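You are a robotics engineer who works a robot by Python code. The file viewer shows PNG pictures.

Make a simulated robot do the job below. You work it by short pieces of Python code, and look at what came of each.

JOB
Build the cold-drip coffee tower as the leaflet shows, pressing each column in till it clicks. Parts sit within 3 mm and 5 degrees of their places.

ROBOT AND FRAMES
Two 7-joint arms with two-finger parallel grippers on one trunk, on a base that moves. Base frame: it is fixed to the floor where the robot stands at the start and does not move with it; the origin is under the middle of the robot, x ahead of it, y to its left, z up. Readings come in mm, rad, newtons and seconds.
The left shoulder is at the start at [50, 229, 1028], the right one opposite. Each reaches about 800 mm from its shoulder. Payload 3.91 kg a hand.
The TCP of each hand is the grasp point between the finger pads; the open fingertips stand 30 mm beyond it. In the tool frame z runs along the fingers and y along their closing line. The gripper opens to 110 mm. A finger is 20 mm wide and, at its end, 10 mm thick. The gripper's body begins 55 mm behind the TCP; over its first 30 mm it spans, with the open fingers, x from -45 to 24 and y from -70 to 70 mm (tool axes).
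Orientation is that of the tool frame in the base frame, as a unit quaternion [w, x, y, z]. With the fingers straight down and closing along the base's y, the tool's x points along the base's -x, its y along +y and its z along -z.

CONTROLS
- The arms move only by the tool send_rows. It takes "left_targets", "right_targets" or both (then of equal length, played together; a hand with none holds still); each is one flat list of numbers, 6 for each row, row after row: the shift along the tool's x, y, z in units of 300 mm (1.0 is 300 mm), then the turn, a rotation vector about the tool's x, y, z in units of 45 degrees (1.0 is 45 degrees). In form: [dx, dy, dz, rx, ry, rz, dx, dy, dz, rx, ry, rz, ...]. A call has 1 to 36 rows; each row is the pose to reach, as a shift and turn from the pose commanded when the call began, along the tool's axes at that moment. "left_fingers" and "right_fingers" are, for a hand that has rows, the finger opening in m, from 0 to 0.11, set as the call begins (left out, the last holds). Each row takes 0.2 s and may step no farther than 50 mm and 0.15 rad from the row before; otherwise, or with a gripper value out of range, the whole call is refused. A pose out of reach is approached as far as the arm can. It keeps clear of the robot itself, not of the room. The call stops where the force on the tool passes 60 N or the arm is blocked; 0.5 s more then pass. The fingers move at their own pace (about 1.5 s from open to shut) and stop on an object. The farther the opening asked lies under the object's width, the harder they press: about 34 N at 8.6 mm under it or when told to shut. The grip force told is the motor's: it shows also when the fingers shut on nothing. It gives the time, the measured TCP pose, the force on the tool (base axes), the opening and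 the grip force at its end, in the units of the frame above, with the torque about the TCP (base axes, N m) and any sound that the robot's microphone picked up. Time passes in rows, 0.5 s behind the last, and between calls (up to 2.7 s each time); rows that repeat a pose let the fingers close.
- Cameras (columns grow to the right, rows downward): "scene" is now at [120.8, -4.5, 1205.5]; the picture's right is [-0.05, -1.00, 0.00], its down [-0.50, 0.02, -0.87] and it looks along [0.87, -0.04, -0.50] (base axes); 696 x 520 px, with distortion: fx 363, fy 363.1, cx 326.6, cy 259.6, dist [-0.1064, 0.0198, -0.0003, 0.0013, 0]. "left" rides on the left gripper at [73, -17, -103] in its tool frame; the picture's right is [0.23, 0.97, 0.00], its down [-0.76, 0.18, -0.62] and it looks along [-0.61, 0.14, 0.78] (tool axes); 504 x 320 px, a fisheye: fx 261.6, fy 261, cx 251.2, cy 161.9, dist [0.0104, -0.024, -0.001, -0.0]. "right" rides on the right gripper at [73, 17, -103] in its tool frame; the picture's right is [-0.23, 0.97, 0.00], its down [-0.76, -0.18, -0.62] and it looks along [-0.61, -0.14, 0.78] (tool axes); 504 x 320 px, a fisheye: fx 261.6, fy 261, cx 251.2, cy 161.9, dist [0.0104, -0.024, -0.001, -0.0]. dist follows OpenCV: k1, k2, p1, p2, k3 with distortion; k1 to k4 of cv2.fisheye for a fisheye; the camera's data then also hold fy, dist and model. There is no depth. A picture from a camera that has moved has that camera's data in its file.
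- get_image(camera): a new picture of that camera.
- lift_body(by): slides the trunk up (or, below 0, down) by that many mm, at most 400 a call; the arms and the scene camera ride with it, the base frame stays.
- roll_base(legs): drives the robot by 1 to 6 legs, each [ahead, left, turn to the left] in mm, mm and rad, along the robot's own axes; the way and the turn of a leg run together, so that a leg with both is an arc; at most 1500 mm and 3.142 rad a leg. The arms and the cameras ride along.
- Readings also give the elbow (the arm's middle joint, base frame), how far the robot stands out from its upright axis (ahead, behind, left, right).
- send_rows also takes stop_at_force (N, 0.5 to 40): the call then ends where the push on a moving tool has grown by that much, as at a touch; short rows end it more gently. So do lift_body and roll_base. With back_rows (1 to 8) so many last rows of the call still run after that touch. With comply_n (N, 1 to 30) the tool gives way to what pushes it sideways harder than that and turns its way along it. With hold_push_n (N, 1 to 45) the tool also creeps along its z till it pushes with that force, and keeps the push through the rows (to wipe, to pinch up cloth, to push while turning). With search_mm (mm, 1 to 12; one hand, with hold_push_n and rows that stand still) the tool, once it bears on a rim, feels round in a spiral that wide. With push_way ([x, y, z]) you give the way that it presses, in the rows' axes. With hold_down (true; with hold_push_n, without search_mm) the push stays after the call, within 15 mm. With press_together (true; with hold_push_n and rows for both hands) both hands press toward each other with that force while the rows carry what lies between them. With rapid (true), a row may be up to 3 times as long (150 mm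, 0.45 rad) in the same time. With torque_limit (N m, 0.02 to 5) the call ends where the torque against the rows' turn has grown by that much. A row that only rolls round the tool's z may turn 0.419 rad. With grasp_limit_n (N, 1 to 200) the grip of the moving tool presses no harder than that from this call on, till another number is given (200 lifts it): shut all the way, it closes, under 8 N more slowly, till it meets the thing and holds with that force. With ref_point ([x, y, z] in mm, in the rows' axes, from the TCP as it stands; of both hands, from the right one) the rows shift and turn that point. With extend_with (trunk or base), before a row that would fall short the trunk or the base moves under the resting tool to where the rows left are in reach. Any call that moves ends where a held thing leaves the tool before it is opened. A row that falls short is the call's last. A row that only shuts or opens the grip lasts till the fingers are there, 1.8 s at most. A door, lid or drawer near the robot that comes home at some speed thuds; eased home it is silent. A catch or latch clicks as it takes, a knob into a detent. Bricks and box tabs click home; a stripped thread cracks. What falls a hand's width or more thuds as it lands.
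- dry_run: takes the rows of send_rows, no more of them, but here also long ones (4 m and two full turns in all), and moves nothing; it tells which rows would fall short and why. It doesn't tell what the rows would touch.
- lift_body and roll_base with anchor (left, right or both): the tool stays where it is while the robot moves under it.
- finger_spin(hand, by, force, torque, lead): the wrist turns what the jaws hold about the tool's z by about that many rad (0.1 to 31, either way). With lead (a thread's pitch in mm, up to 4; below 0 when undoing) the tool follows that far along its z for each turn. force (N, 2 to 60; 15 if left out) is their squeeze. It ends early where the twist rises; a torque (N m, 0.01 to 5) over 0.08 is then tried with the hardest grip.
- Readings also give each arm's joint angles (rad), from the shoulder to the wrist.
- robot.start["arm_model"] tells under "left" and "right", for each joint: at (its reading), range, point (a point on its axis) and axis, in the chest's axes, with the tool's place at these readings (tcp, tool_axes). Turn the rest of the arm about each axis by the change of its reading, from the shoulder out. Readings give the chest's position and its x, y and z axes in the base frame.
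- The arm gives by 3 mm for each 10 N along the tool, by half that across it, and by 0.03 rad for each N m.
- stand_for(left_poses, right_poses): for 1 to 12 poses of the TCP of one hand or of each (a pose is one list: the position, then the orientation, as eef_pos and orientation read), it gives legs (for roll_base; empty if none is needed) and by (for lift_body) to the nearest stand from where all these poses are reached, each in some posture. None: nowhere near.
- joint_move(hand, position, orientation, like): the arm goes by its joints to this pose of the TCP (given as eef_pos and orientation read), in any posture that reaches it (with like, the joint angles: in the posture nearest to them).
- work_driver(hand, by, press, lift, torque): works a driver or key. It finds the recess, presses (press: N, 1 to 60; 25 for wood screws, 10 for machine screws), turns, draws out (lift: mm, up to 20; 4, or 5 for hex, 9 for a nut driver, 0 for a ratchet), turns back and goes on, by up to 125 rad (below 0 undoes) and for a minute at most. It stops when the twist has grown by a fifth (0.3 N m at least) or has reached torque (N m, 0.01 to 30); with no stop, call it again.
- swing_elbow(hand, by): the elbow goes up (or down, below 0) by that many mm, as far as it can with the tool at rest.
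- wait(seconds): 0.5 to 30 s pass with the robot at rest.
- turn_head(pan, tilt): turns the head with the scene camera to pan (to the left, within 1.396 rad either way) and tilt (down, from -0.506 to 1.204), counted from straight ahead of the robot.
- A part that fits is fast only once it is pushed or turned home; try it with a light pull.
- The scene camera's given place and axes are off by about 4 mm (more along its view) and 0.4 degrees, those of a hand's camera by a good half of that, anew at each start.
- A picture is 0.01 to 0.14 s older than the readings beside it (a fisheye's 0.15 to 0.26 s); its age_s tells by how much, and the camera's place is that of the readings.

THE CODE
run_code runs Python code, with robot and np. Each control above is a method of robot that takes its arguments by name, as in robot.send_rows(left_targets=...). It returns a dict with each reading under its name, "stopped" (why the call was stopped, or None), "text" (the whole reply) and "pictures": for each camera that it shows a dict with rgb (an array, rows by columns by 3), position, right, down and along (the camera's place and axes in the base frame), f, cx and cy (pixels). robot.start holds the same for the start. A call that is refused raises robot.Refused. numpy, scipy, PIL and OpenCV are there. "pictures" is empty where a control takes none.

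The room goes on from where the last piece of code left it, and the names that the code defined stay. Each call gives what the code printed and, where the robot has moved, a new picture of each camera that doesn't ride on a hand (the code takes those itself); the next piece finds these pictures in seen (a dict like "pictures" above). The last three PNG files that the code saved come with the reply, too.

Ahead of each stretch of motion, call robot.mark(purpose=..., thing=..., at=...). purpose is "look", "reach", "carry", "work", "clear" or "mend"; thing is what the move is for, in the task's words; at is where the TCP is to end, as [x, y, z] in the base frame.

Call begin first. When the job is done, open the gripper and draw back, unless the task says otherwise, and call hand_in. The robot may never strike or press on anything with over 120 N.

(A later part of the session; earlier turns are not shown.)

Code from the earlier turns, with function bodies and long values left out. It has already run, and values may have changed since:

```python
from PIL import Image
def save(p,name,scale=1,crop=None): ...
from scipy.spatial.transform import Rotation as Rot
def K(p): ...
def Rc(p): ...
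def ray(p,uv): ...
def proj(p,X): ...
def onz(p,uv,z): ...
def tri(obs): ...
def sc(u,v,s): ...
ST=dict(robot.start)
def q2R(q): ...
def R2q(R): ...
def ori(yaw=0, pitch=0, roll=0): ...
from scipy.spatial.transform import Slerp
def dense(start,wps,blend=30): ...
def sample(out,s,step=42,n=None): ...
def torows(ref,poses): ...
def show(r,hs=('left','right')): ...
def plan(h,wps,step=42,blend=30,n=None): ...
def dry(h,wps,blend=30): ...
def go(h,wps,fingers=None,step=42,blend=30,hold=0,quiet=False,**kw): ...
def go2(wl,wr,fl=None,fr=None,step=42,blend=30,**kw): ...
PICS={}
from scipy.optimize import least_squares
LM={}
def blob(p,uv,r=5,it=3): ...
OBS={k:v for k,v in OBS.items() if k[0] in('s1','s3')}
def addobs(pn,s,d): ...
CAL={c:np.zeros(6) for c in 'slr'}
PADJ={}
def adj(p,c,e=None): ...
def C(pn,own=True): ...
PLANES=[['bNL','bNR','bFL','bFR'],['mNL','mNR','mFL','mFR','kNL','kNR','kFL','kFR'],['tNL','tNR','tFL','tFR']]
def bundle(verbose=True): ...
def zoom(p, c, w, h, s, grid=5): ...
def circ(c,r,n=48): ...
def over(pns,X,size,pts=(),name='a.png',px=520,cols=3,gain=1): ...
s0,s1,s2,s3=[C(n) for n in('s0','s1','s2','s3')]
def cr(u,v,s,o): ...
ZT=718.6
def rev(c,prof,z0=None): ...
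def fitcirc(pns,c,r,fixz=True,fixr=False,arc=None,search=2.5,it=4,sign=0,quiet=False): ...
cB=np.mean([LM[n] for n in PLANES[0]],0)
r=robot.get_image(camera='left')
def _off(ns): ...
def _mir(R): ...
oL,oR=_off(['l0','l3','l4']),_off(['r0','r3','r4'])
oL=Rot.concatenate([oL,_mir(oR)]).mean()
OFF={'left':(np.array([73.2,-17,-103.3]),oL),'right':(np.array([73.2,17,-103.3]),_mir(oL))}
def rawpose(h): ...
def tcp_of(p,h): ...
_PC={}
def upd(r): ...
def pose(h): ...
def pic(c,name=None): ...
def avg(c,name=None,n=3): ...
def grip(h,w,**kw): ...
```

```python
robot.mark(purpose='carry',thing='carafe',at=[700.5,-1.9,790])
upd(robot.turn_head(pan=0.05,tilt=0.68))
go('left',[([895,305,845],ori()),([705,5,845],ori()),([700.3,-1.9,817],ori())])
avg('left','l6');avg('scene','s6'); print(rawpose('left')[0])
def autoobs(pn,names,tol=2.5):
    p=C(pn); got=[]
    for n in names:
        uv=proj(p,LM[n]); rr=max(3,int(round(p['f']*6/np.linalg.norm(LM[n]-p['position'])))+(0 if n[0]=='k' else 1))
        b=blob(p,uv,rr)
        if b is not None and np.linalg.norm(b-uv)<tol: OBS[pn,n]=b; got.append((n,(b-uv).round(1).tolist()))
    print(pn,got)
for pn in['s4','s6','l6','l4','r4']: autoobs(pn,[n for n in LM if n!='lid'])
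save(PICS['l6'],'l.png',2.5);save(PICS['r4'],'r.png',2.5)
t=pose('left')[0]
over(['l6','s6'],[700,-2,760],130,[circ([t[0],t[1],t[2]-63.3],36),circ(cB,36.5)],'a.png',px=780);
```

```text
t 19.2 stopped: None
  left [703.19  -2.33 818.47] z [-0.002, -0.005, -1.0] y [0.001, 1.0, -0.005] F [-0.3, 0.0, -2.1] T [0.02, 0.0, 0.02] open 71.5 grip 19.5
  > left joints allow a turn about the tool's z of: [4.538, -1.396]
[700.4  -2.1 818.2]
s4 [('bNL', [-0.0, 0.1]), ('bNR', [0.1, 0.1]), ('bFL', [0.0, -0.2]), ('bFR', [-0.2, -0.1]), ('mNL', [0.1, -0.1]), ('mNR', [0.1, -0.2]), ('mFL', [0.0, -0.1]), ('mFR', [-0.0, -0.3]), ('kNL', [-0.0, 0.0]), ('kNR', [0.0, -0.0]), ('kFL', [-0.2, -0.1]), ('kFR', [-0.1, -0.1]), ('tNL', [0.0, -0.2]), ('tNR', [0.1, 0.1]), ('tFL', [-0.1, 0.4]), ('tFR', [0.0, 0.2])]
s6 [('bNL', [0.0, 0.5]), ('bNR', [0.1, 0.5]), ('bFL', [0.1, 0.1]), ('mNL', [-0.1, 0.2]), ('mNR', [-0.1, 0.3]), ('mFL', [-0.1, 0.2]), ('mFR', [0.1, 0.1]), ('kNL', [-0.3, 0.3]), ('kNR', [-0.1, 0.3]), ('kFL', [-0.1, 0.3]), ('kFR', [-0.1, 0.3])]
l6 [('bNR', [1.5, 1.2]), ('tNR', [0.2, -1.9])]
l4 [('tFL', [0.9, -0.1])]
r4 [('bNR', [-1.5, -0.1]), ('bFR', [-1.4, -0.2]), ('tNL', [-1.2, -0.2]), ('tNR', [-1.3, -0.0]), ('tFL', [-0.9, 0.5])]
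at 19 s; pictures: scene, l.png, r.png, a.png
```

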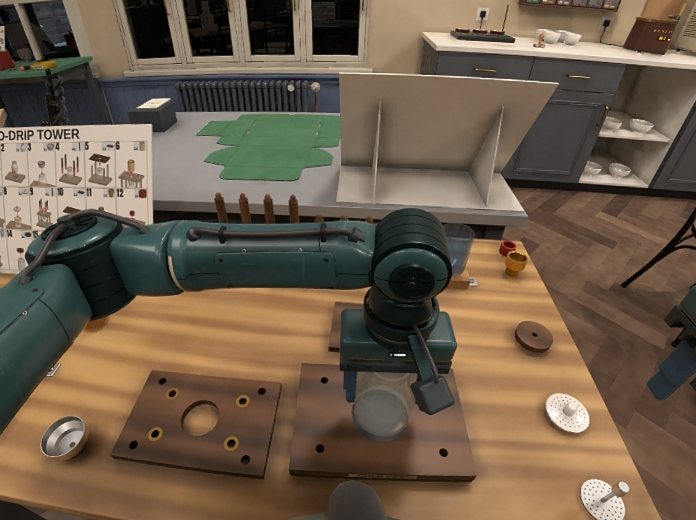

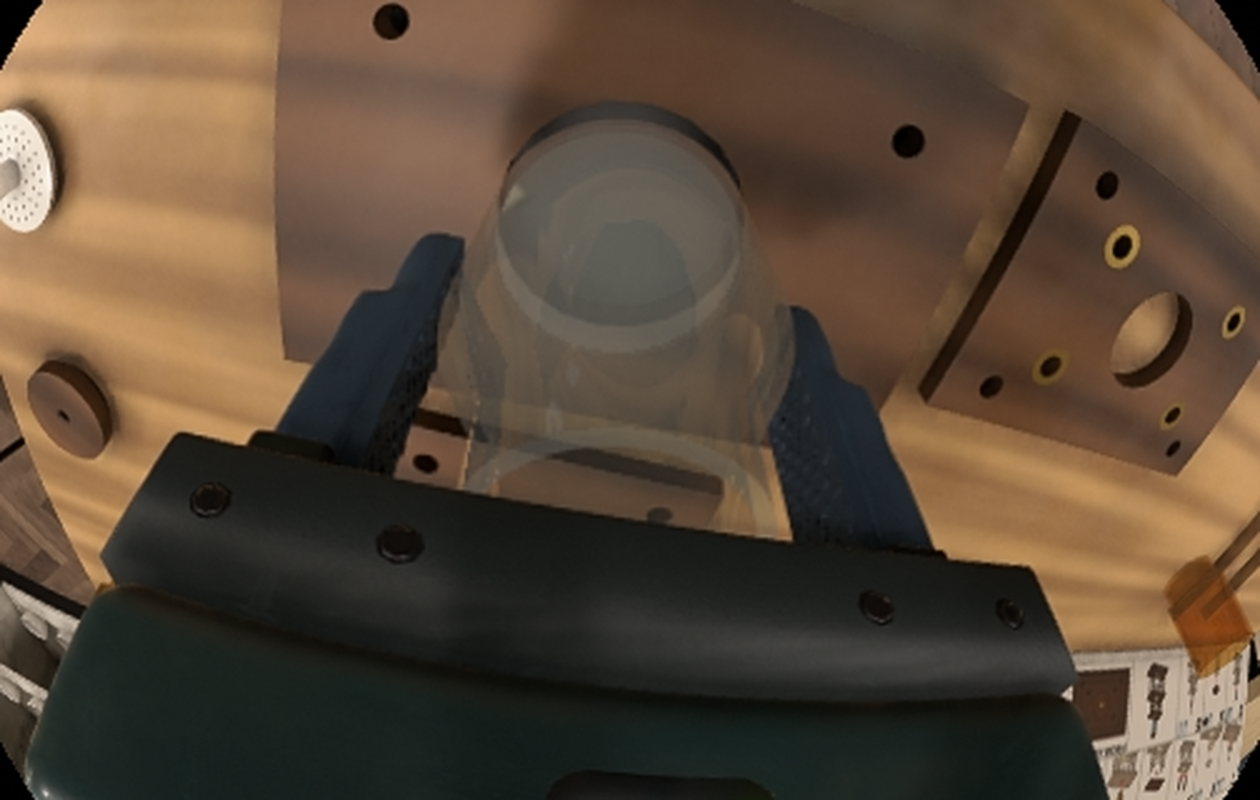

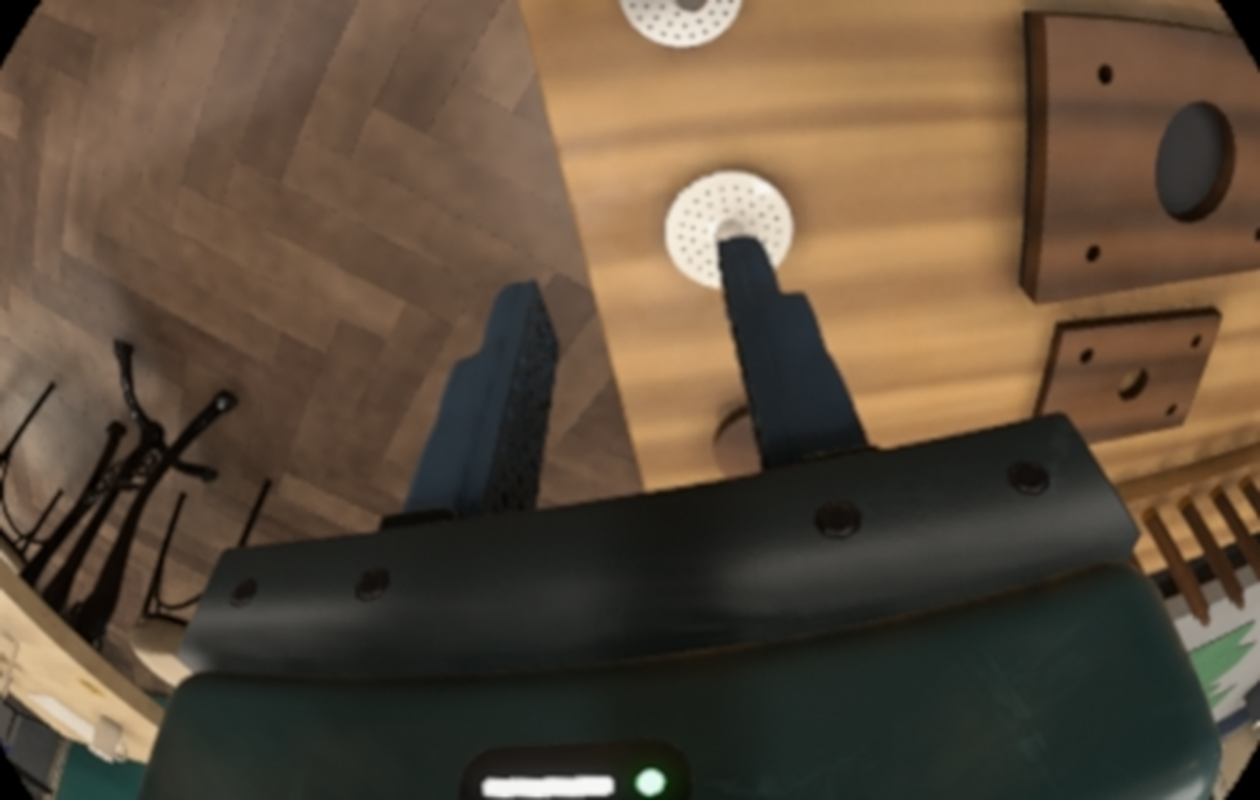

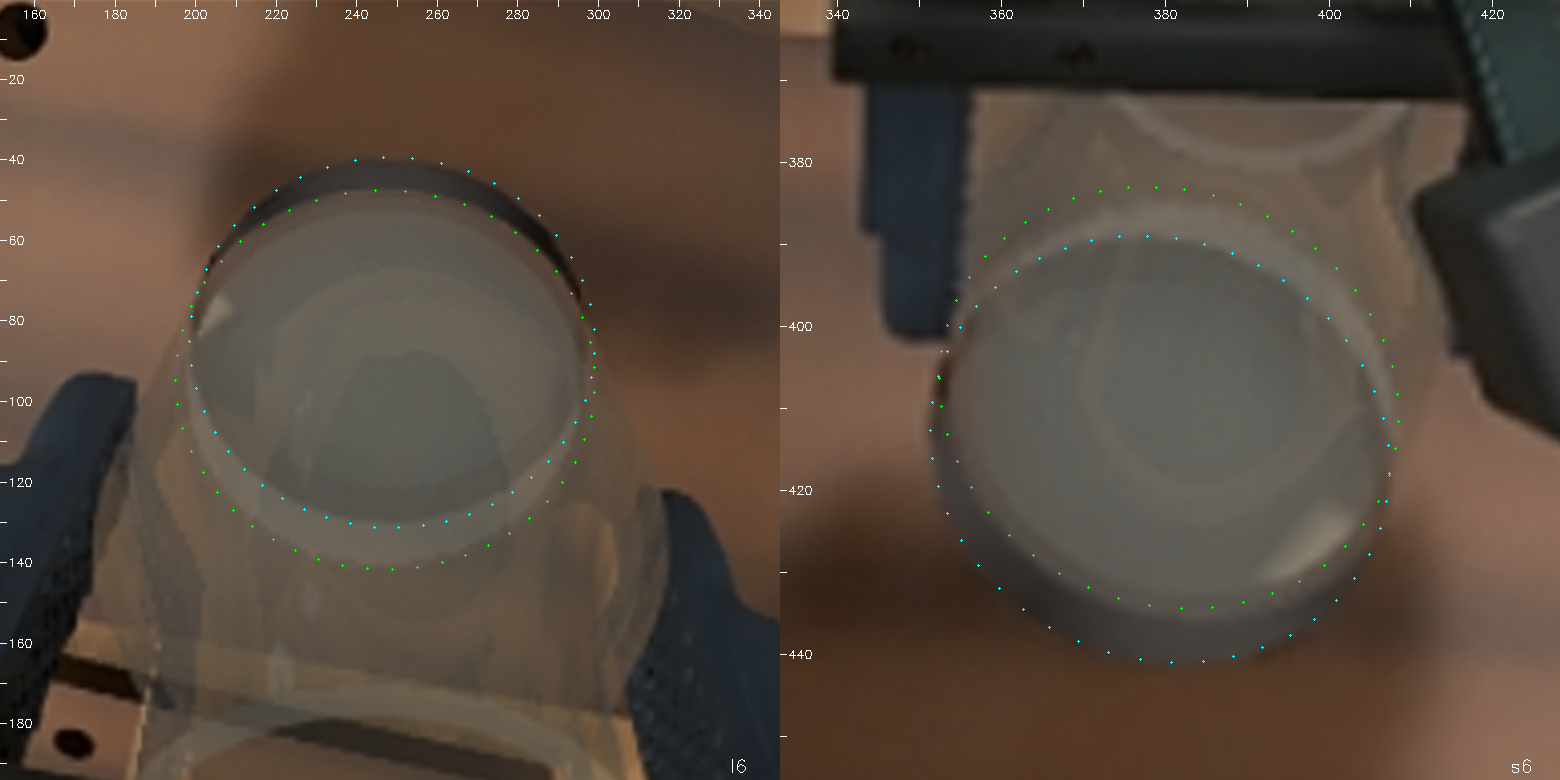

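```python
autoobs('l6',['bNL','bNR','mNR','mFR','kNR','kFR','kNL','kFL','mFL','tNR'],tol=5)
bundle()
cB=np.mean([LM[n] for n in PLANES[0]],0); print(cB)
for n in LM: print(n,LM[n])
fitcirc(['l6'],[702,-2,756],35.8,fixr=True,arc=(130,230),search=3,sign=-1)
fitcirc(['s6'],[701,-2,756],35.8,fixr=True,arc=(110,230),search=2,sign=-1)
fitcirc(['l5'],[900,310,719.5],35.8,fixr=True,arc=(130,230),search=3)
```

```text
l6 [('bNL', [-3.1, -0.2]), ('bNR', [1.5, 1.2]), ('mNR', [-3.8, -0.5]), ('mFR', [-3.3, -1.6]), ('kNR', [-3.6, -0.9]), ('kFR', [-3.3, -1.5]), ('kNL', [-2.8, -1.2]), ('kFL', [-2.7, -1.7]), ('mFL', [-2.8, -1.5]), ('tNR', [0.2, -1.9])]
l0 rms 0.11 max 0.24 [ 0.18 -0.15 -1.1  -0.51  1.05  0.32]
l3 rms 0.08 max 0.18 [-0.07  0.32 -0.2   0.8   0.4   0.15]
l4 rms 0.03 max 0.04 [ 0.2   0.02  0.04 -0.03 -0.32  0.32]
l6 rms 0.12 max 0.28 [-0.5   0.    1.56  0.46 -0.33 -0.19]
r0 rms 0.17 max 0.29 [ 0.19 -0.27 -0.04 -0.37 -0.28 -1.12]
r3 rms 0.09 max 0.2 [-0.08 -0.23 -0.15 -1.3  -0.33 -0.87]
r4 rms 0.19 max 0.5 [0.07 0.48 0.25 1.03 0.05 0.88]
s0 rms 0.15 max 0.6 [-0.01 -0.08  0.06  0.18  0.72 -0.37]
s1 rms 0.15 max 0.59 [-0.3  -0.03  0.12 -0.18  1.   -0.41]
s2 rms 0.08 max 0.19 [-0.02 -0.06  0.11  0.42 -0.31 -0.07]
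s3 rms 0.09 max 0.34 [-0.04 -0.03 -0.19  0.04 -0.23  0.13]
s4 rms 0.09 max 0.3 [-0.01  0.02 -0.02 -0.15 -0.37  0.11]
s6 rms 0.06 max 0.15 [ 0.37  0.03 -0.1  -0.04 -0.67  0.32]
{'s': array([ 0.54,  0.21, -1.19, -1.43, -1.17,  4.29]), 'l': array([ 2.49, -0.21,  0.33,  1.06,  5.9 ,  0.28]), 'r': array([-0.01,  2.2 ,  1.94, -3.01, -5.29,  2.31])}
[701.53  -1.82 742.07]
bNL [653.39  73.42 742.11]
bNR [653.49 -77.11 742.04]
bFL [749.46  73.52 742.07]
bFR [749.76 -77.13 742.05]
mNL [643.4  315.24 729.38]
mNR [638.44 164.84 729.41]
mFL [739.88 312.15 729.41]
mFR [734.54 161.65 729.32]
kNL [661.05 291.7  729.49]
kNR [657.54 187.38 729.48]
kFL [721.2  289.72 729.5 ]
kFR [717.82 185.37 729.41]
tNL [836.82  46.38 728.81]
tNR [829.93 -57.76 728.83]
tFL [897.92  42.1  728.88]
tFR [890.33 -62.01 728.85]
lid [ 852.5  -268.42  730.2 ]
circle [702.6   -1.91 756.    35.8 ] med 0.1
circle [701.56  -3.2  756.    35.8 ] med 0.06
circle [899.34 311.67 719.5   35.8 ] med 0.1
at 19 s; pictures: none, as the robot has not moved
```

```python
def rel(h,d,dR=None,step=12,**kw):
    p,R=pose(h); return go(h,[(p+np.array(d,float),R if dR is None else dR*R)],step=step,**kw)
p,R=pose('left')
r=go('left',[(p+[-0.8,0.5,-8],R),(p+[-0.8,0.5,-35],R)],step=6,blend=3,stop_at_force=5)
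print(rawpose('left')[0]); avg('left','l7');avg('scene','s7')
over(['l7','s7'],[700,-2,760],130,[circ(cB,36.5)],'a.png',px=780);
```

```text
t 20.9 stopped: stopped in row 5 (left hand): the force on the tool changed by as much as was asked; the commanded pose now lies on the row's line, as far along as the tool got
  left [700.81  -1.91 806.88] z [0.001, -0.005, -1.0] y [0.002, 1.0, -0.005] F [0.4, -0.4, -1.5] T [-0.02, 0.03, 0.01] open 71.8 grip 19.7
  > left joints allow a turn about the tool's z of: [4.538, -1.396]
  > stopped in row 5 (left hand): the force on the tool changed by as much as was asked; the commanded pose now lies on the row's line, as far along as the tool got
[699.3  -2.  806.1]
at 21 s; pictures: scene, a.png
```

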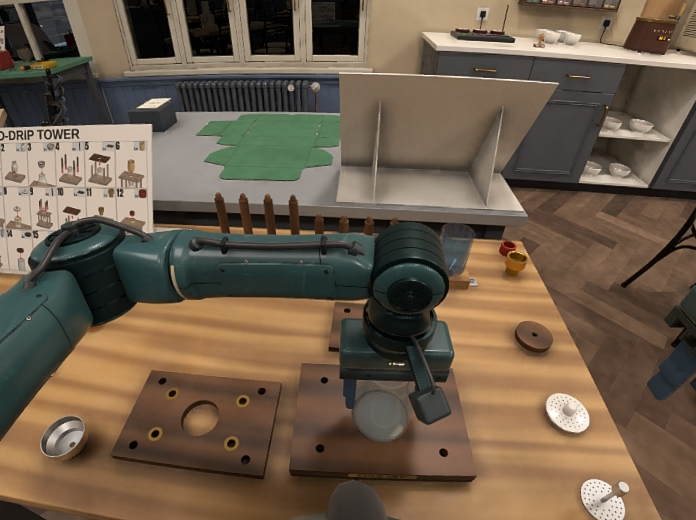

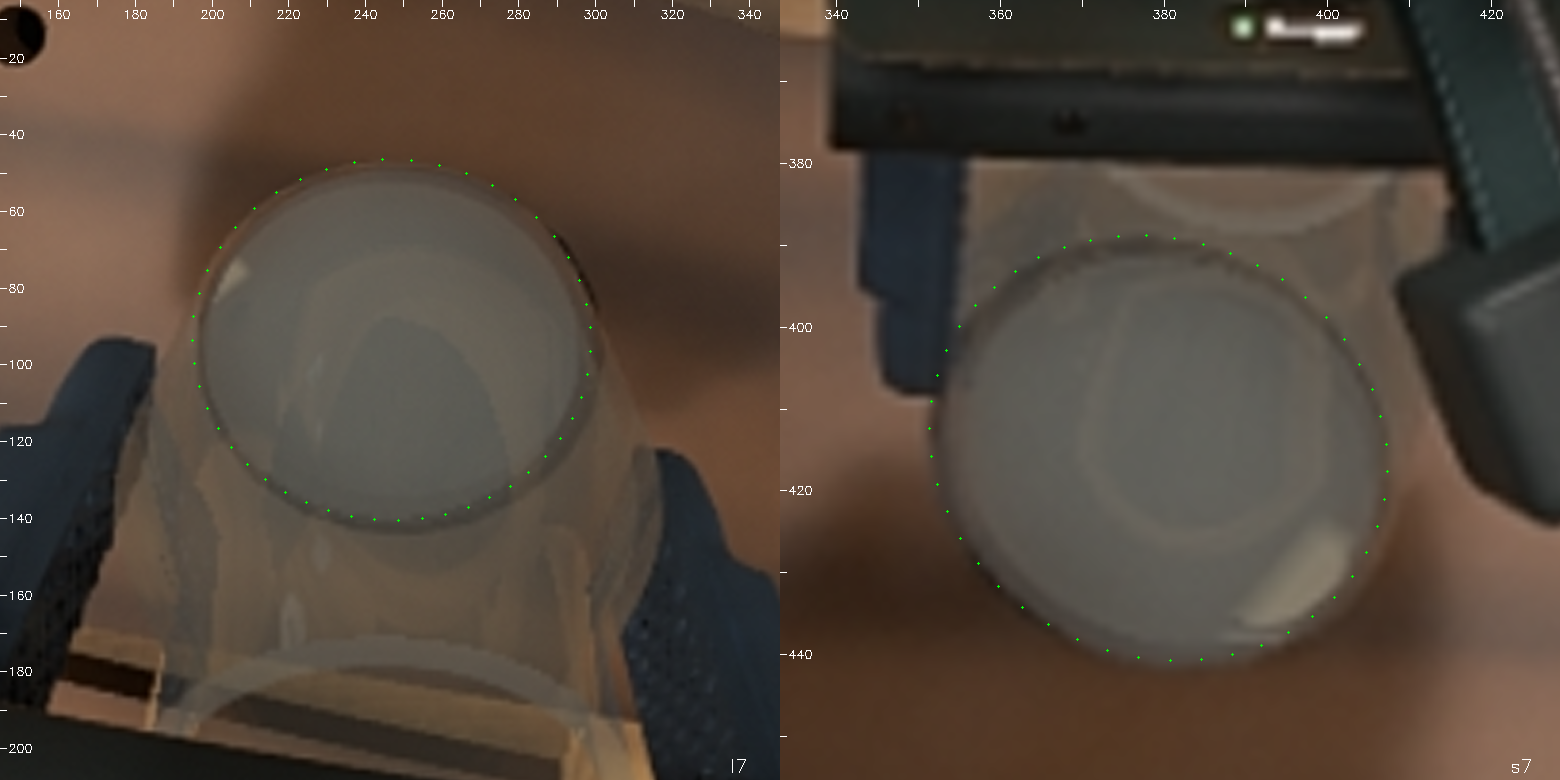

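```python
def rowsrel(h,ds):
    p,R=pose(h); return torows((p,R),[(p+np.array(d,float),R) for d in ds])
r=upd(robot.send_rows(left_targets=rowsrel('left',[[0.1,.5,0],[.2,1,0]]+[[.2,1.1,0]]*10),hold_push_n=4)); show(r,'left'); print(rawpose('left')[0])
avg('left','l8');avg('scene','s8')
over(['l8','s8'],[700,-2,760],130,[circ(cB,36.5)],'a.png',px=780);
```

```text
t 23.5 stopped: None
  left [699.72  -1.58 796.31] z [0.001, -0.003, -1.0] y [0.003, 1.0, -0.003] F [1.1, 0.2, -1.3] T [0.02, -0.02, -0.01] open 71.8 grip 19.1
  > left joints allow a turn about the tool's z of: [4.538, -1.396]
[699.8   0.3 797.4]
at 24 s; pictures: scene, a.png
```

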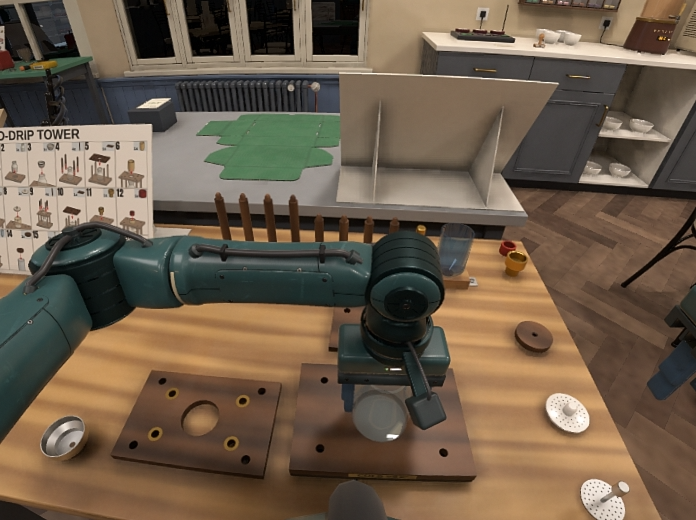

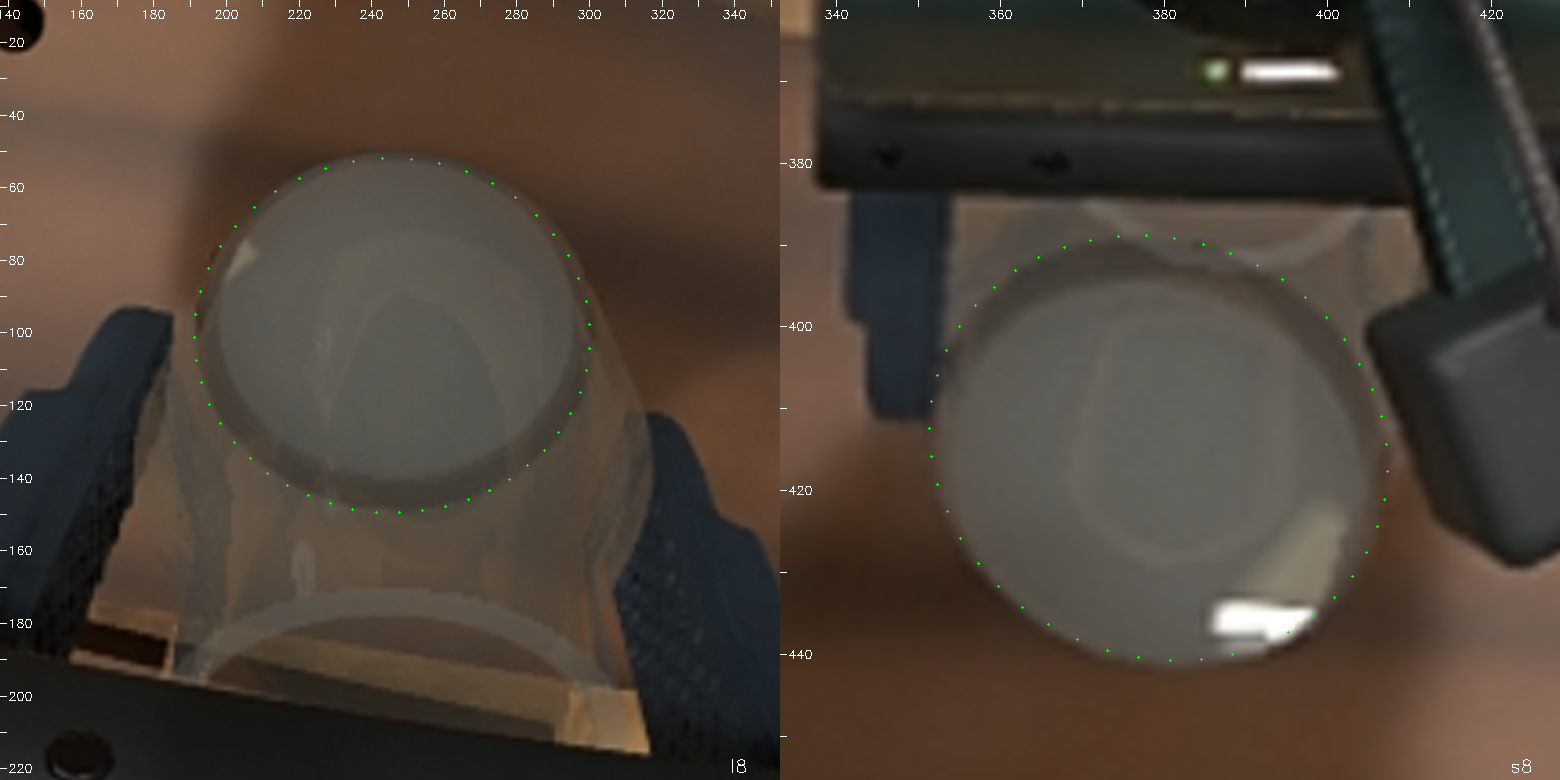

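```python
def fuse(a,b): return (a[0]+b[0])/2, Rot.concatenate([a[1],b[1]]).mean()
def pose(h):
    if h not in _PC: _PC[h]=fuse(tcp_of(robot.get_image(camera=h)['pictures'][h],h),rawpose(h))
    return _PC[h]
def setcam(p,h,T):
    p['tcp']=T; p['position']=T[0]+T[1].apply(OFF[h][0]); p['right'],p['down'],p['along']=(T[1]*OFF[h][1]).as_matrix().T
for n,p in PICS.items():
    if n[0]!='s':
        h='left' if n[0]=='l' else 'right'; p['raw']=p.get('raw',p['tcp']); p['camtcp']=tcp_of(p,h); setcam(p,h,fuse(p['camtcp'],p['raw']))
def pic(c,name=None):
    p=robot.get_image(camera=c)['pictures'][c]
    if c!='scene': p['camtcp']=tcp_of(p,c); p['raw']=rawpose(c); p['open']=ST[c+'_opening']; p['q']=ST[c+'_joint angles']; setcam(p,c,pose(c))
    if name: PICS[name]=p
    return p
r=rel('left',[0,0,-12],step=3,stop_at_force=4)
```

```text
t 24.9 stopped: stopped in row 4 (left hand): the force on the tool changed by as much as was asked; the commanded pose now lies on the row's line, as far along as the tool got
  left [700.58   0.28 794.21] z [0.002, -0.004, -1.0] y [0.001, 1.0, -0.004] F [1.8, -0.2, -1.5] T [0.02, -0.08, 0.0] open 71.8 grip 19.0
  > left joints allow a turn about the tool's z of: [4.538, -1.396]
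  > stopped in row 4 (left hand): the force on the tool changed by as much as was asked; the commanded pose now lies on the row's line, as far along as the tool got
at 25 s; pictures: scene
```

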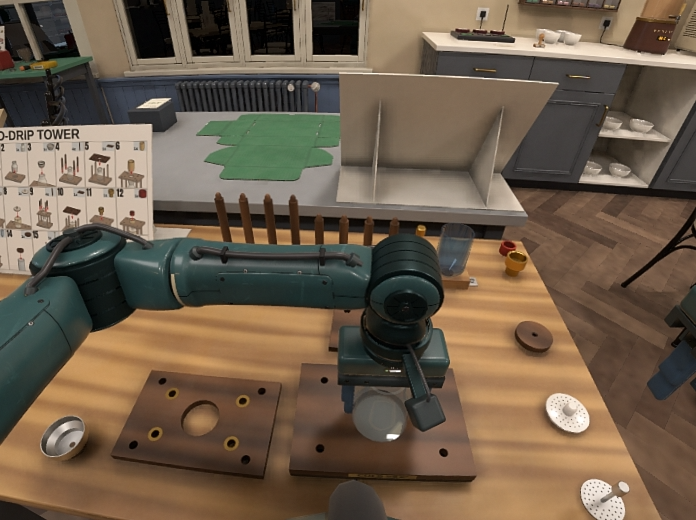

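```python
DIST=[('bNL','bNR',150),('bFL','bFR',150),('mNL','mNR',150),('mFL','mFR',150),('kNL','kNR',104),('kFL','kFR',104)]
def bundle(verbose=True):
    pns=sorted({k[0] for k in OBS}); lns=sorted({k[1] for k in OBS})
    by={pn:[(lns.index(n),uv) for (q,n),uv in OBS.items() if q==pn] for pn in pns}
    x0=np.r_[np.concatenate([CAL[c] for c in 'slr']),np.concatenate([PADJ.get(p,np.zeros(6)) for p in pns]),np.concatenate([LM[n] for n in lns])]
    def un(x): return dict(zip('slr',x[:18].reshape(3,6))),dict(zip(pns,x[18:18+6*len(pns)].reshape(-1,6))),x[18+6*len(pns):].reshape(-1,3)
    def f(x,rep=False):
        cal,pa,X=un(x); r=[]
        for pn in pns:
            q=adj(PICS[pn],cal[pn[0]],pa[pn]); e=proj(q,X[[i for i,_ in by[pn]]])-np.array([u for _,u in by[pn]])
            if rep: print(pn,len(e),'rms',np.sqrt((e**2).mean()).round(2),'max',np.abs(e).max().round(2),pa[pn])
            r+=[e.ravel()/.2,pa[pn]/(np.array([.3]*3+[1.]*3) if pn[0]=='s' else np.array([.6]*3+[1.5]*3))]
        r+=[cal['s']/np.array([3,3,5,5,5,5]),cal['l']/np.array([2,2,3,3,3,3]),cal['r']/np.array([2,2,3,3,3,3])]
        for pl in PLANES:
            z=X[[lns.index(n) for n in pl if n in lns],2]
            if len(z): r.append((z-z.mean())/.1)
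        r.append([(np.linalg.norm(X[lns.index(a)]-X[lns.index(b)])-d)/.15 for a,b,d in DIST])
        return np.concatenate(r)
    s=least_squares(f,x0,loss='soft_l1',f_scale=2.); cal,pa,X=un(s.x)
    CAL.update(cal);PADJ.update(pa);LM.update(dict(zip(lns,X)))
    if verbose: f(s.x,True); print(CAL)
for pn in('l7','l8'): autoobs(pn,['bNL','bNR','mNR','mFR','kNR','kFR','kFL','mFL'],tol=3)
bundle()
cB=np.mean([LM[n] for n in PLANES[0]],0); cM=np.mean([LM[n] for n in PLANES[1]],0); cT=np.mean([LM[n] for n in PLANES[2]],0); print(cB,cM,cT)
over(['s3','s4','r4'],cB,100,[circ(cB,36.4),circ(cB-[0,0,12],36.4)],'a.png')
fu=fitcirc(['l3','s3','s4','s6'],[638.5,407,745],28.7,fixz=False,search=1.5,sign=-1)
over(['l3','s4','s6'],fu[:3],90,[circ(fu,fu[3])],'b.png');
```

```text
l7 [('bNR', [0.8, 0.3]), ('kFL', [2.4, 1.3]), ('mFL', [2.0, 1.3])]
l8 [('bNR', [1.5, -1.4]), ('mNR', [2.4, 0.1]), ('mFR', [1.9, 0.1]), ('kNR', [2.4, 0.1]), ('kFR', [2.1, 0.0]), ('kFL', [1.6, 0.3]), ('mFL', [1.6, 0.1])]
l0 10 rms 0.08 max 0.16 [ 0.29 -0.1  -0.51  0.06  0.14 -0.11]
l3 7 rms 0.07 max 0.12 [-0.18  0.2  -0.43  0.9   1.    0.44]
l4 1 rms 0.06 max 0.09 [-0.06 -0.39  0.39 -1.25 -0.07 -0.26]
l6 10 rms 0.1 max 0.22 [-0.06  0.77  3.    2.28 -0.14  0.37]
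l7 3 rms 0.08 max 0.18 [-0.37 -0.07 -1.07 -1.26  0.77 -0.7 ]
l8 7 rms 0.09 max 0.22 [ 0.2  -0.17  0.15 -0.24 -1.02  0.73]
r0 4 rms 0.17 max 0.28 [ 0.32 -0.28  0.1   0.03 -0.82 -1.41]
r3 12 rms 0.09 max 0.19 [-0.27 -0.29 -0.   -1.3  -0.44 -0.88]
r4 5 rms 0.18 max 0.51 [0.06 0.61 0.02 0.58 0.78 1.05]
s0 15 rms 0.15 max 0.6 [ 0.05 -0.03  0.02  0.13  0.23 -0.26]
s1 16 rms 0.15 max 0.63 [ 0.01  0.01 -0.   -0.08  0.55 -0.18]
s2 14 rms 0.08 max 0.2 [ 0.06 -0.03  0.06  0.26 -0.63 -0.29]
s3 17 rms 0.1 max 0.42 [-0.07 -0.   -0.1  -0.12  0.04  0.17]
s4 16 rms 0.1 max 0.41 [-0.13  0.01  0.03 -0.25  0.01  0.17]
s6 11 rms 0.05 max 0.13 [ 0.09 -0.   -0.03 -0.09 -0.23  0.19]
{'s': array([-0.53,  0.1 , -1.67, -1.42, -0.73,  3.85]), 'l': array([ 2.85, -0.67, -0.01,  0.81,  3.11, -0.16]), 'r': array([ 0.16,  1.85, -0.63, -2.51, -6.13,  2.59])}
[699.97  -0.99 743.88] [687.8  238.66 730.99] [861.87  -6.98 730.63]
circle [637.44 406.97 747.12  28.66] med 0.11
at 25 s; pictures: a.png, b.png
```

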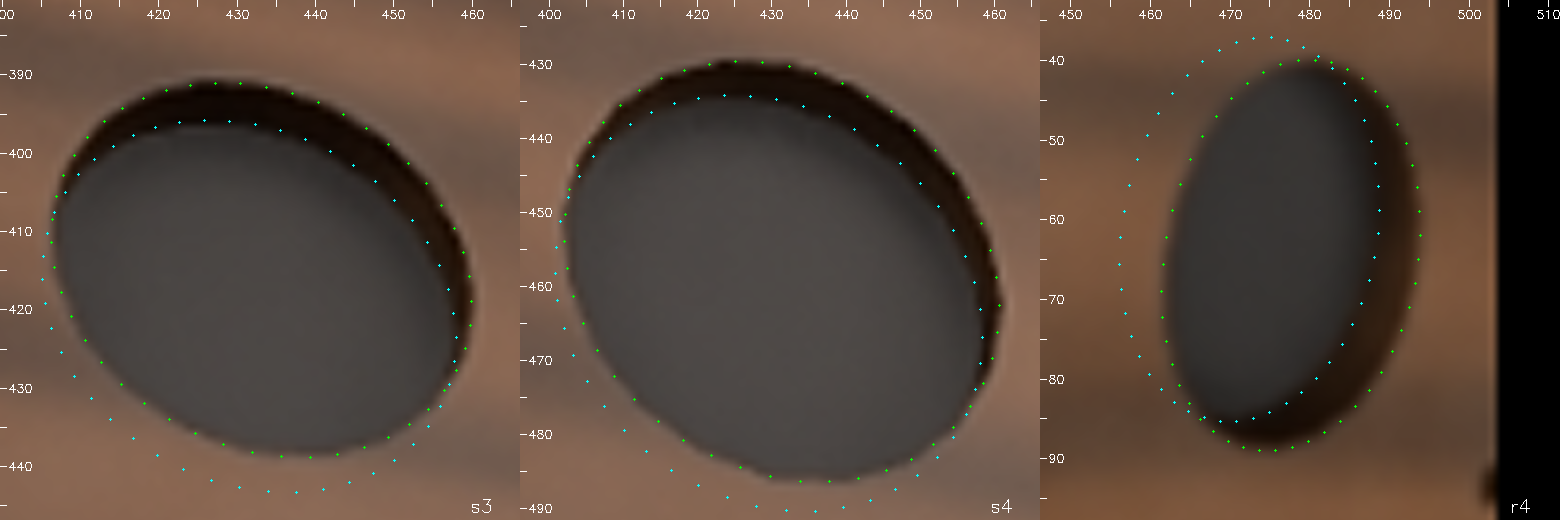

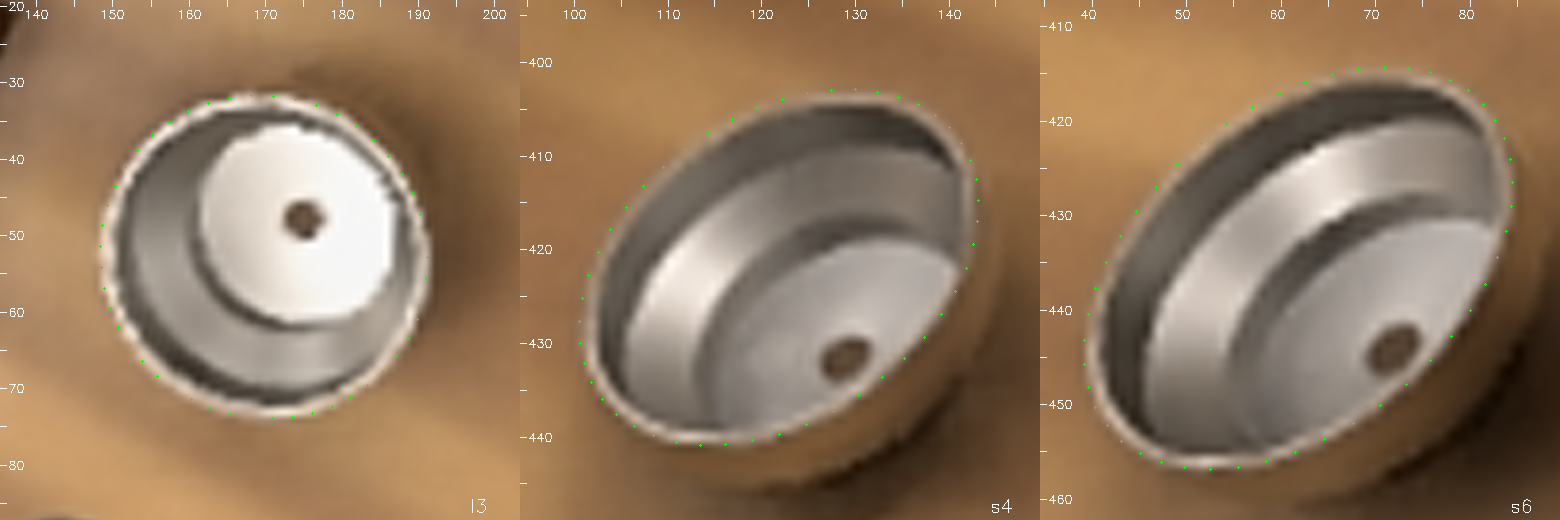

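```python
for k in [k for k in OBS if k[0]=='l6']: del OBS[k]
PADJ.pop('l6'); bundle(False); print(CAL)
cB=np.mean([LM[n] for n in PLANES[0]],0); cM=np.mean([LM[n] for n in PLANES[1]],0); cT=np.mean([LM[n] for n in PLANES[2]],0); print(cB,cM,cT); ZT=719.
fu=fitcirc(['l3','s3','s4','s6'],fu[:3],28.7,fixz=False,search=1.5,sign=-1)
def sample(out,s,step=42,n=None):
    T=s[-1]
    def prof(n):
        up=[.25,.62,.92]; dn=[.03,.22,.55,.85]
        v=np.array([min(up[i] if i<3 else 1,dn[n-1-i] if n-1-i<4 else 1) for i in range(n)]); return np.cumsum(v)/v.sum(),v
    if n is None:
        n=2
        while T/prof(n)[1].sum()>step: n+=1
    u=np.clip(prof(n)[0]*T,0,T)
    Pp=np.array([o[0] for o in out]); sl=Slerp(s,Rot.concatenate([o[1] for o in out]))
    return [(np.array([np.interp(x,s,Pp[:,k]) for k in range(3)]),sl(x)) for x in u]
robot.mark(purpose='clear',thing='carafe',at=[700,0,885])
grip('left',86)
p,R=pose('left')
w=[(p+[0,0,100],ori()),([fu[0]+5,fu[1]-60,870],ori()),([fu[0],fu[1],840],ori()),([fu[0],fu[1],792],ori())]
a=dry('left',w)
if 'every row is in reach' in a['text']:
    robot.mark(purpose='reach',thing='funnel',at=[fu[0],fu[1],758])
    go('left',w,fingers=80,step=46)
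    avg('left','l9'); save(PICS['l9'],'l.png',2.5)
    f2=fitcirc(['l9'],fu[:3],fu[3],search=4,sign=-1)
    over(['l9'],fu[:3],90,[circ(f2,f2[3])],'b.png');
```

```text
{'s': array([-0.43, -0.08, -1.62, -1.54, -1.1 ,  4.05]), 'l': array([ 2.82, -1.06,  0.36,  0.18,  2.49, -0.56]), 'r': array([ 0.22,  1.89, -0.53, -2.4 , -5.78,  2.72])}
[700.04  -0.85 743.92] [687.82 238.82 731.13] [861.93  -6.78 730.63]
circle [637.39 407.01 747.43  28.63] med 0.11
t 25.4 stopped: None
  left [699.38   0.06 795.11] z [0.002, -0.005, -1.0] y [0.001, 1.0, -0.005] F [-0.1, -0.4, 0.0] T [-0.02, -0.01, 0.02] open 85.4 grip 0.0
  > left joints allow a turn about the tool's z of: [4.538, -1.396]
17 rows; every row is in reach
t 28.9 stopped: None
  left [638.4  407.56 793.96] z [0.0, 0.004, -1.0] y [0.004, 1.0, 0.004] F [-0.6, 0.5, -0.5] T [-0.01, -0.01, 0.0] open 79.5 grip 0.0
  > left joints allow a turn about the tool's z of: [3.665, -2.269]
circle [638.1  407.76 747.43  28.26] med 0.09
at 29 s; pictures: scene, l.png, b.png
```

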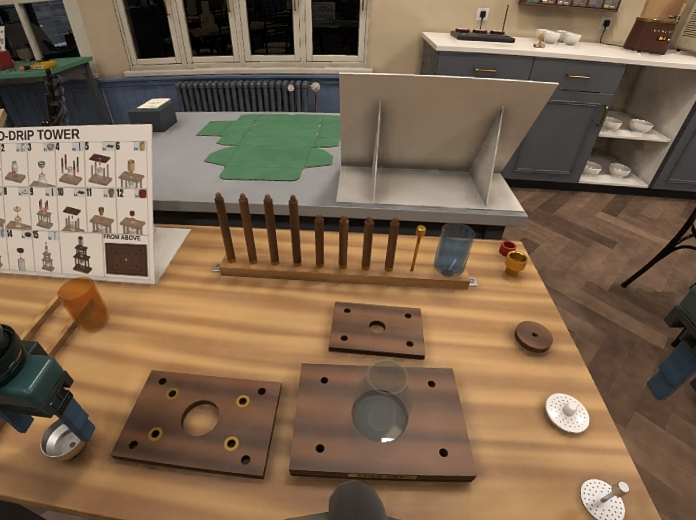

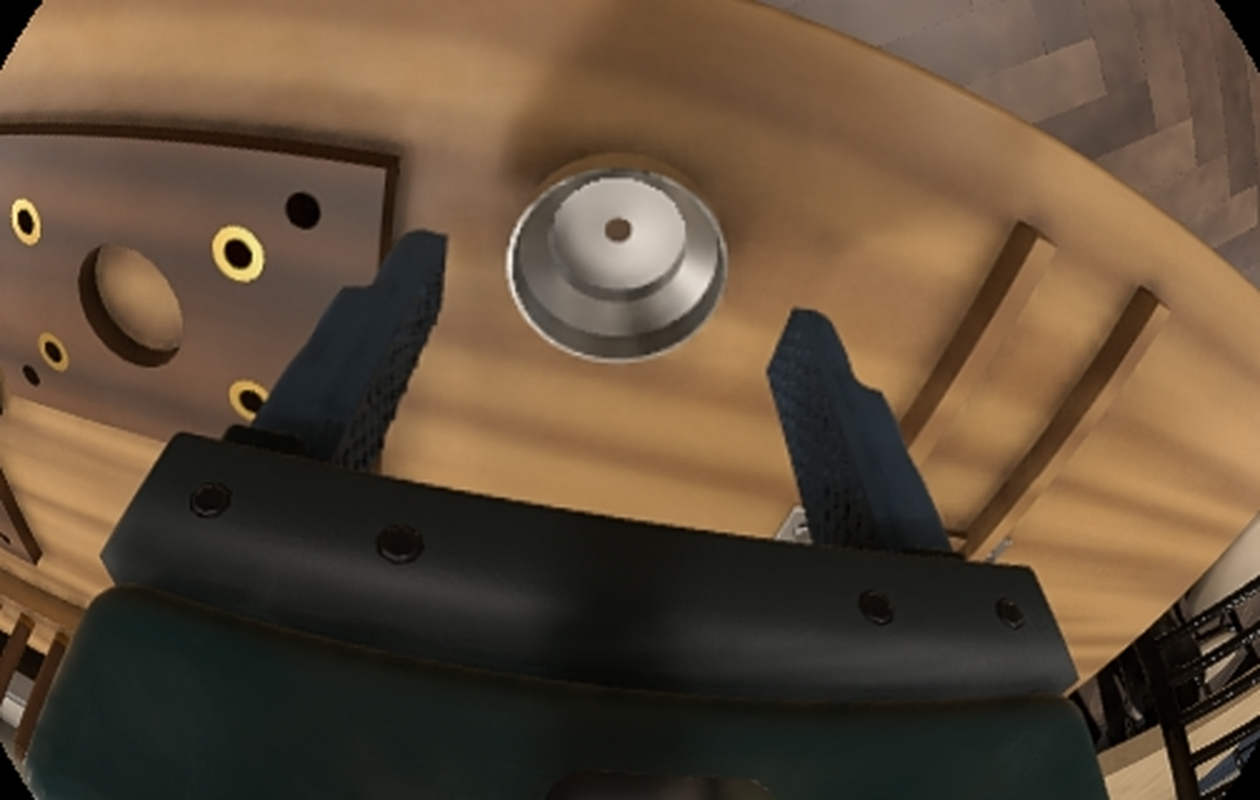

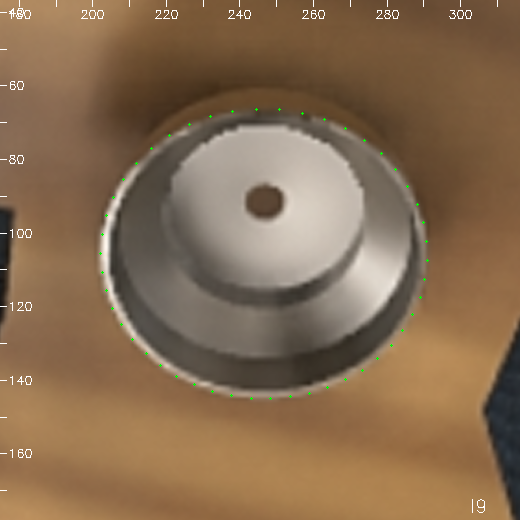

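```python
def reg(pn,names,tol=4,keep=False):
    p=C(pn,False); X=[];U=[];N=[]
    for n in names:
        uv=proj(p,LM[n]); rr=max(3,int(round(p['f']*6/np.linalg.norm(LM[n]-p['position'])))+(0 if n[0] in 'kK' else 1))
        b=blob(p,uv,rr)
        if b is not None and np.linalg.norm(b-uv)<tol and b[1]>rr: X.append(LM[n]);U.append(b);N.append(n)
    if not X: print('no landmarks'); return
    sg=np.array([.3]*3+[1.]*3) if pn[0]=='s' else np.array([.7]*3+[1.5]*3)
    f=lambda e:np.r_[(proj(adj(PICS[pn],CAL[pn[0]],e),np.array(X))-np.array(U)).ravel()/.2,e/sg]
    s=least_squares(f,np.zeros(6),loss='soft_l1',f_scale=1.5); PADJ[pn]=s.x
    e=np.linalg.norm(s.fun[:-6].reshape(-1,2),axis=1)*.2
    print('reg',pn,s.x,dict(zip(N,e.round(2).tolist())))
    if keep:
        for n,u,k in zip(N,U,e):
            if k<.7: OBS[pn,n]=u
def T_of(pn):
    h='left' if pn[0]=='l' else 'right'; return tcp_of(adj(PICS[pn],np.zeros(6),PADJ.get(pn)),h)
ALL=[n for n in LM if n!='lid']
avg('scene','s9'); reg('s9',ALL,2,True); avg('left','l9'); reg('l9',ALL,keep=True)
f2=fitcirc(['l9','l3','s6','s4'],fu[:3],fu[3],fixz=False,search=3,sign=-1)
ca=fitcirc(['s9'],[700,-.8,835],24.1,fixr=True,search=1.5)
_PC['left']=T_of('l9'); print(pose('left')[0])
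go('left',[([f2[0],f2[1],760],ori())],step=16)
grip('left',0,grasp_limit_n=15)
robot.mark(purpose='carry',thing='funnel',at=[700,-1,870])
p,R=pose('left')
go('left',[(p+[0,0,70],ori()),([680,150,915],ori()),([700,-1,915],ori()),([700,-1,886],ori())],step=46)
avg('left','l10');avg('scene','s10'); save(PICS['l10'],'l.png',2.5)
```

```text
reg s9 [ 0.    0.02 -0.01 -0.26 -0.34  0.3 ] {'bNL': 0.07, 'bNR': 0.11, 'bFL': 0.15, 'bFR': 0.01, 'mNL': 0.3, 'mNR': 0.03, 'mFL': 0.07, 'mFR': 0.07, 'kNL': 0.03, 'kNR': 0.02, 'kFL': 0.08, 'kFR': 0.06, 'tNL': 0.17, 'tNR': 0.09, 'tFL': 0.24, 'tFR': 0.16}
reg l9 [-0.57 -0.77 -0.34 -0.43  0.31  1.2 ] {'mNL': 0.28, 'mFR': 0.12, 'kNL': 0.04, 'kNR': 0.11, 'kFR': 0.2}
circle [637.46 407.15 747.09  28.45] med 0.17
circle [699.59  -1.17 835.    24.1 ] med 0.13
[637.77 406.83 793.59]
t 30.3 stopped: None
  left [637.63 407.92 760.12] z [0.0, 0.005, -1.0] y [-0.006, 1.0, 0.005] F [-0.8, -0.3, 0.5] T [-0.01, -0.02, 0.0] open 79.5 grip 0.1
  > left joints allow a turn about the tool's z of: [3.665, -2.269]
t 32.0 stopped: None
  left [636.67 408.64 759.51] z [-0.0, -0.004, -1.0] y [-0.007, 1.0, -0.004] F [-0.3, 0.5, 0.2] T [-0.01, -0.01, -0.06] open 53.8 grip 12.7
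  > left joints allow a turn about the tool's z of: [3.665, -2.269]
t 35.5 stopped: None
  left [699.19  -2.85 885.08] z [0.0, 0.0, -1.0] y [0.001, 1.0, 0.0] F [0.3, -0.8, -0.9] T [0.0, 0.01, 0.02] open 53.8 grip 13.4
  > left joints allow a turn about the tool's z of: [4.538, -1.92]
at 35 s; pictures: scene, l.png
```

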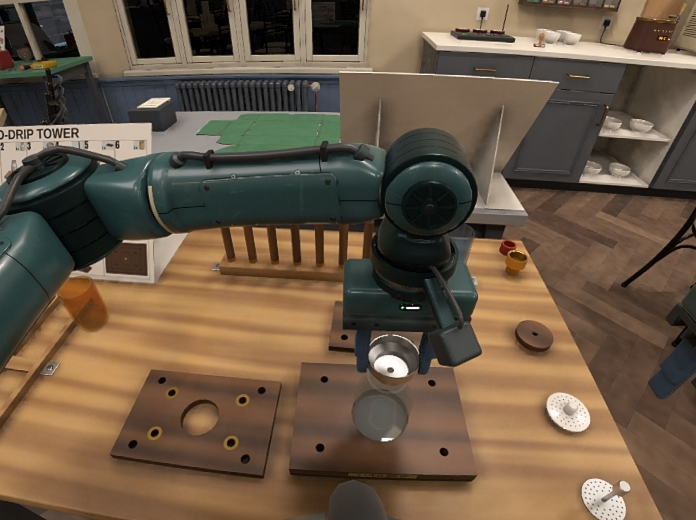

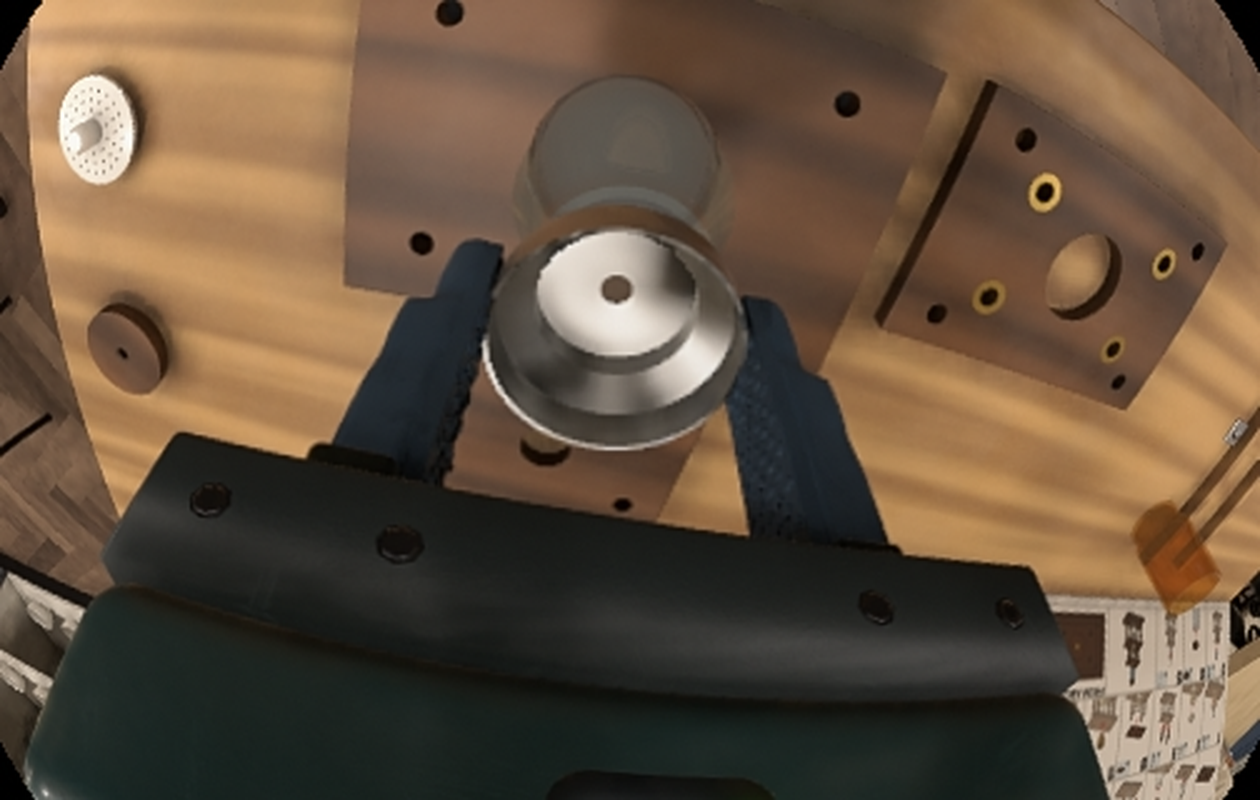

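```python
avg('left','l10');avg('scene','s10'); reg('s10',ALL,2); reg('l10',ALL+['lid'],keep=True)
T=T_of('l10'); print(T[0])
f3=fitcirc(['l10','s10'],T[0]+[0,0,-12.5],28.45,fixz=False,fixr=True,search=3,sign=-1)
hb=blob(PICS['l10'],sc(616,289,2.5),8); hs=blob(PICS['s10'],(390,370),4); hole=tri([(C('l10'),hb),(C('s10'),hs)]); print(hole)
over(['l10','s10'],f3[:3],100,[circ(f3,f3[3]),circ(ca,24.1)],'b.png');
d=ca[:2]-hole[0][:2]; print(d, ca[:2]-f3[:2])
```

```text
reg s10 [ 0.09  0.04 -0.05 -0.02 -0.04  0.1 ] {'bNL': 0.16, 'bNR': 0.08, 'bFL': 0.12, 'bFR': 0.05, 'mNL': 0.04, 'mNR': 0.12, 'mFL': 0.04, 'mFR': 0.04, 'kNL': 0.03, 'kNR': 0.09, 'kFL': 0.13, 'kFR': 0.06, 'tNL': 0.11}
reg l10 [ 0.01  0.19 -1.16  1.01  1.06  1.29] {'bNL': 0.22, 'bFR': 0.13, 'mNL': 0.14, 'mNR': 0.15, 'mFL': 0.14, 'mFR': 0.26, 'kNL': 0.11, 'kNR': 0.04, 'kFL': 0.15, 'kFR': 0.14, 'tFL': 1.94, 'lid': 0.22}
[699.07  -2.46 883.86]
circle [700.38  -2.28 871.11  28.45] med 0.19
(array([699.6 ,  -2.3 , 843.82]), [0.32103626875733643, 0.3210362687575563])
[-0.01  1.13] [-0.79  1.11]
at 35 s; pictures: b.png
```

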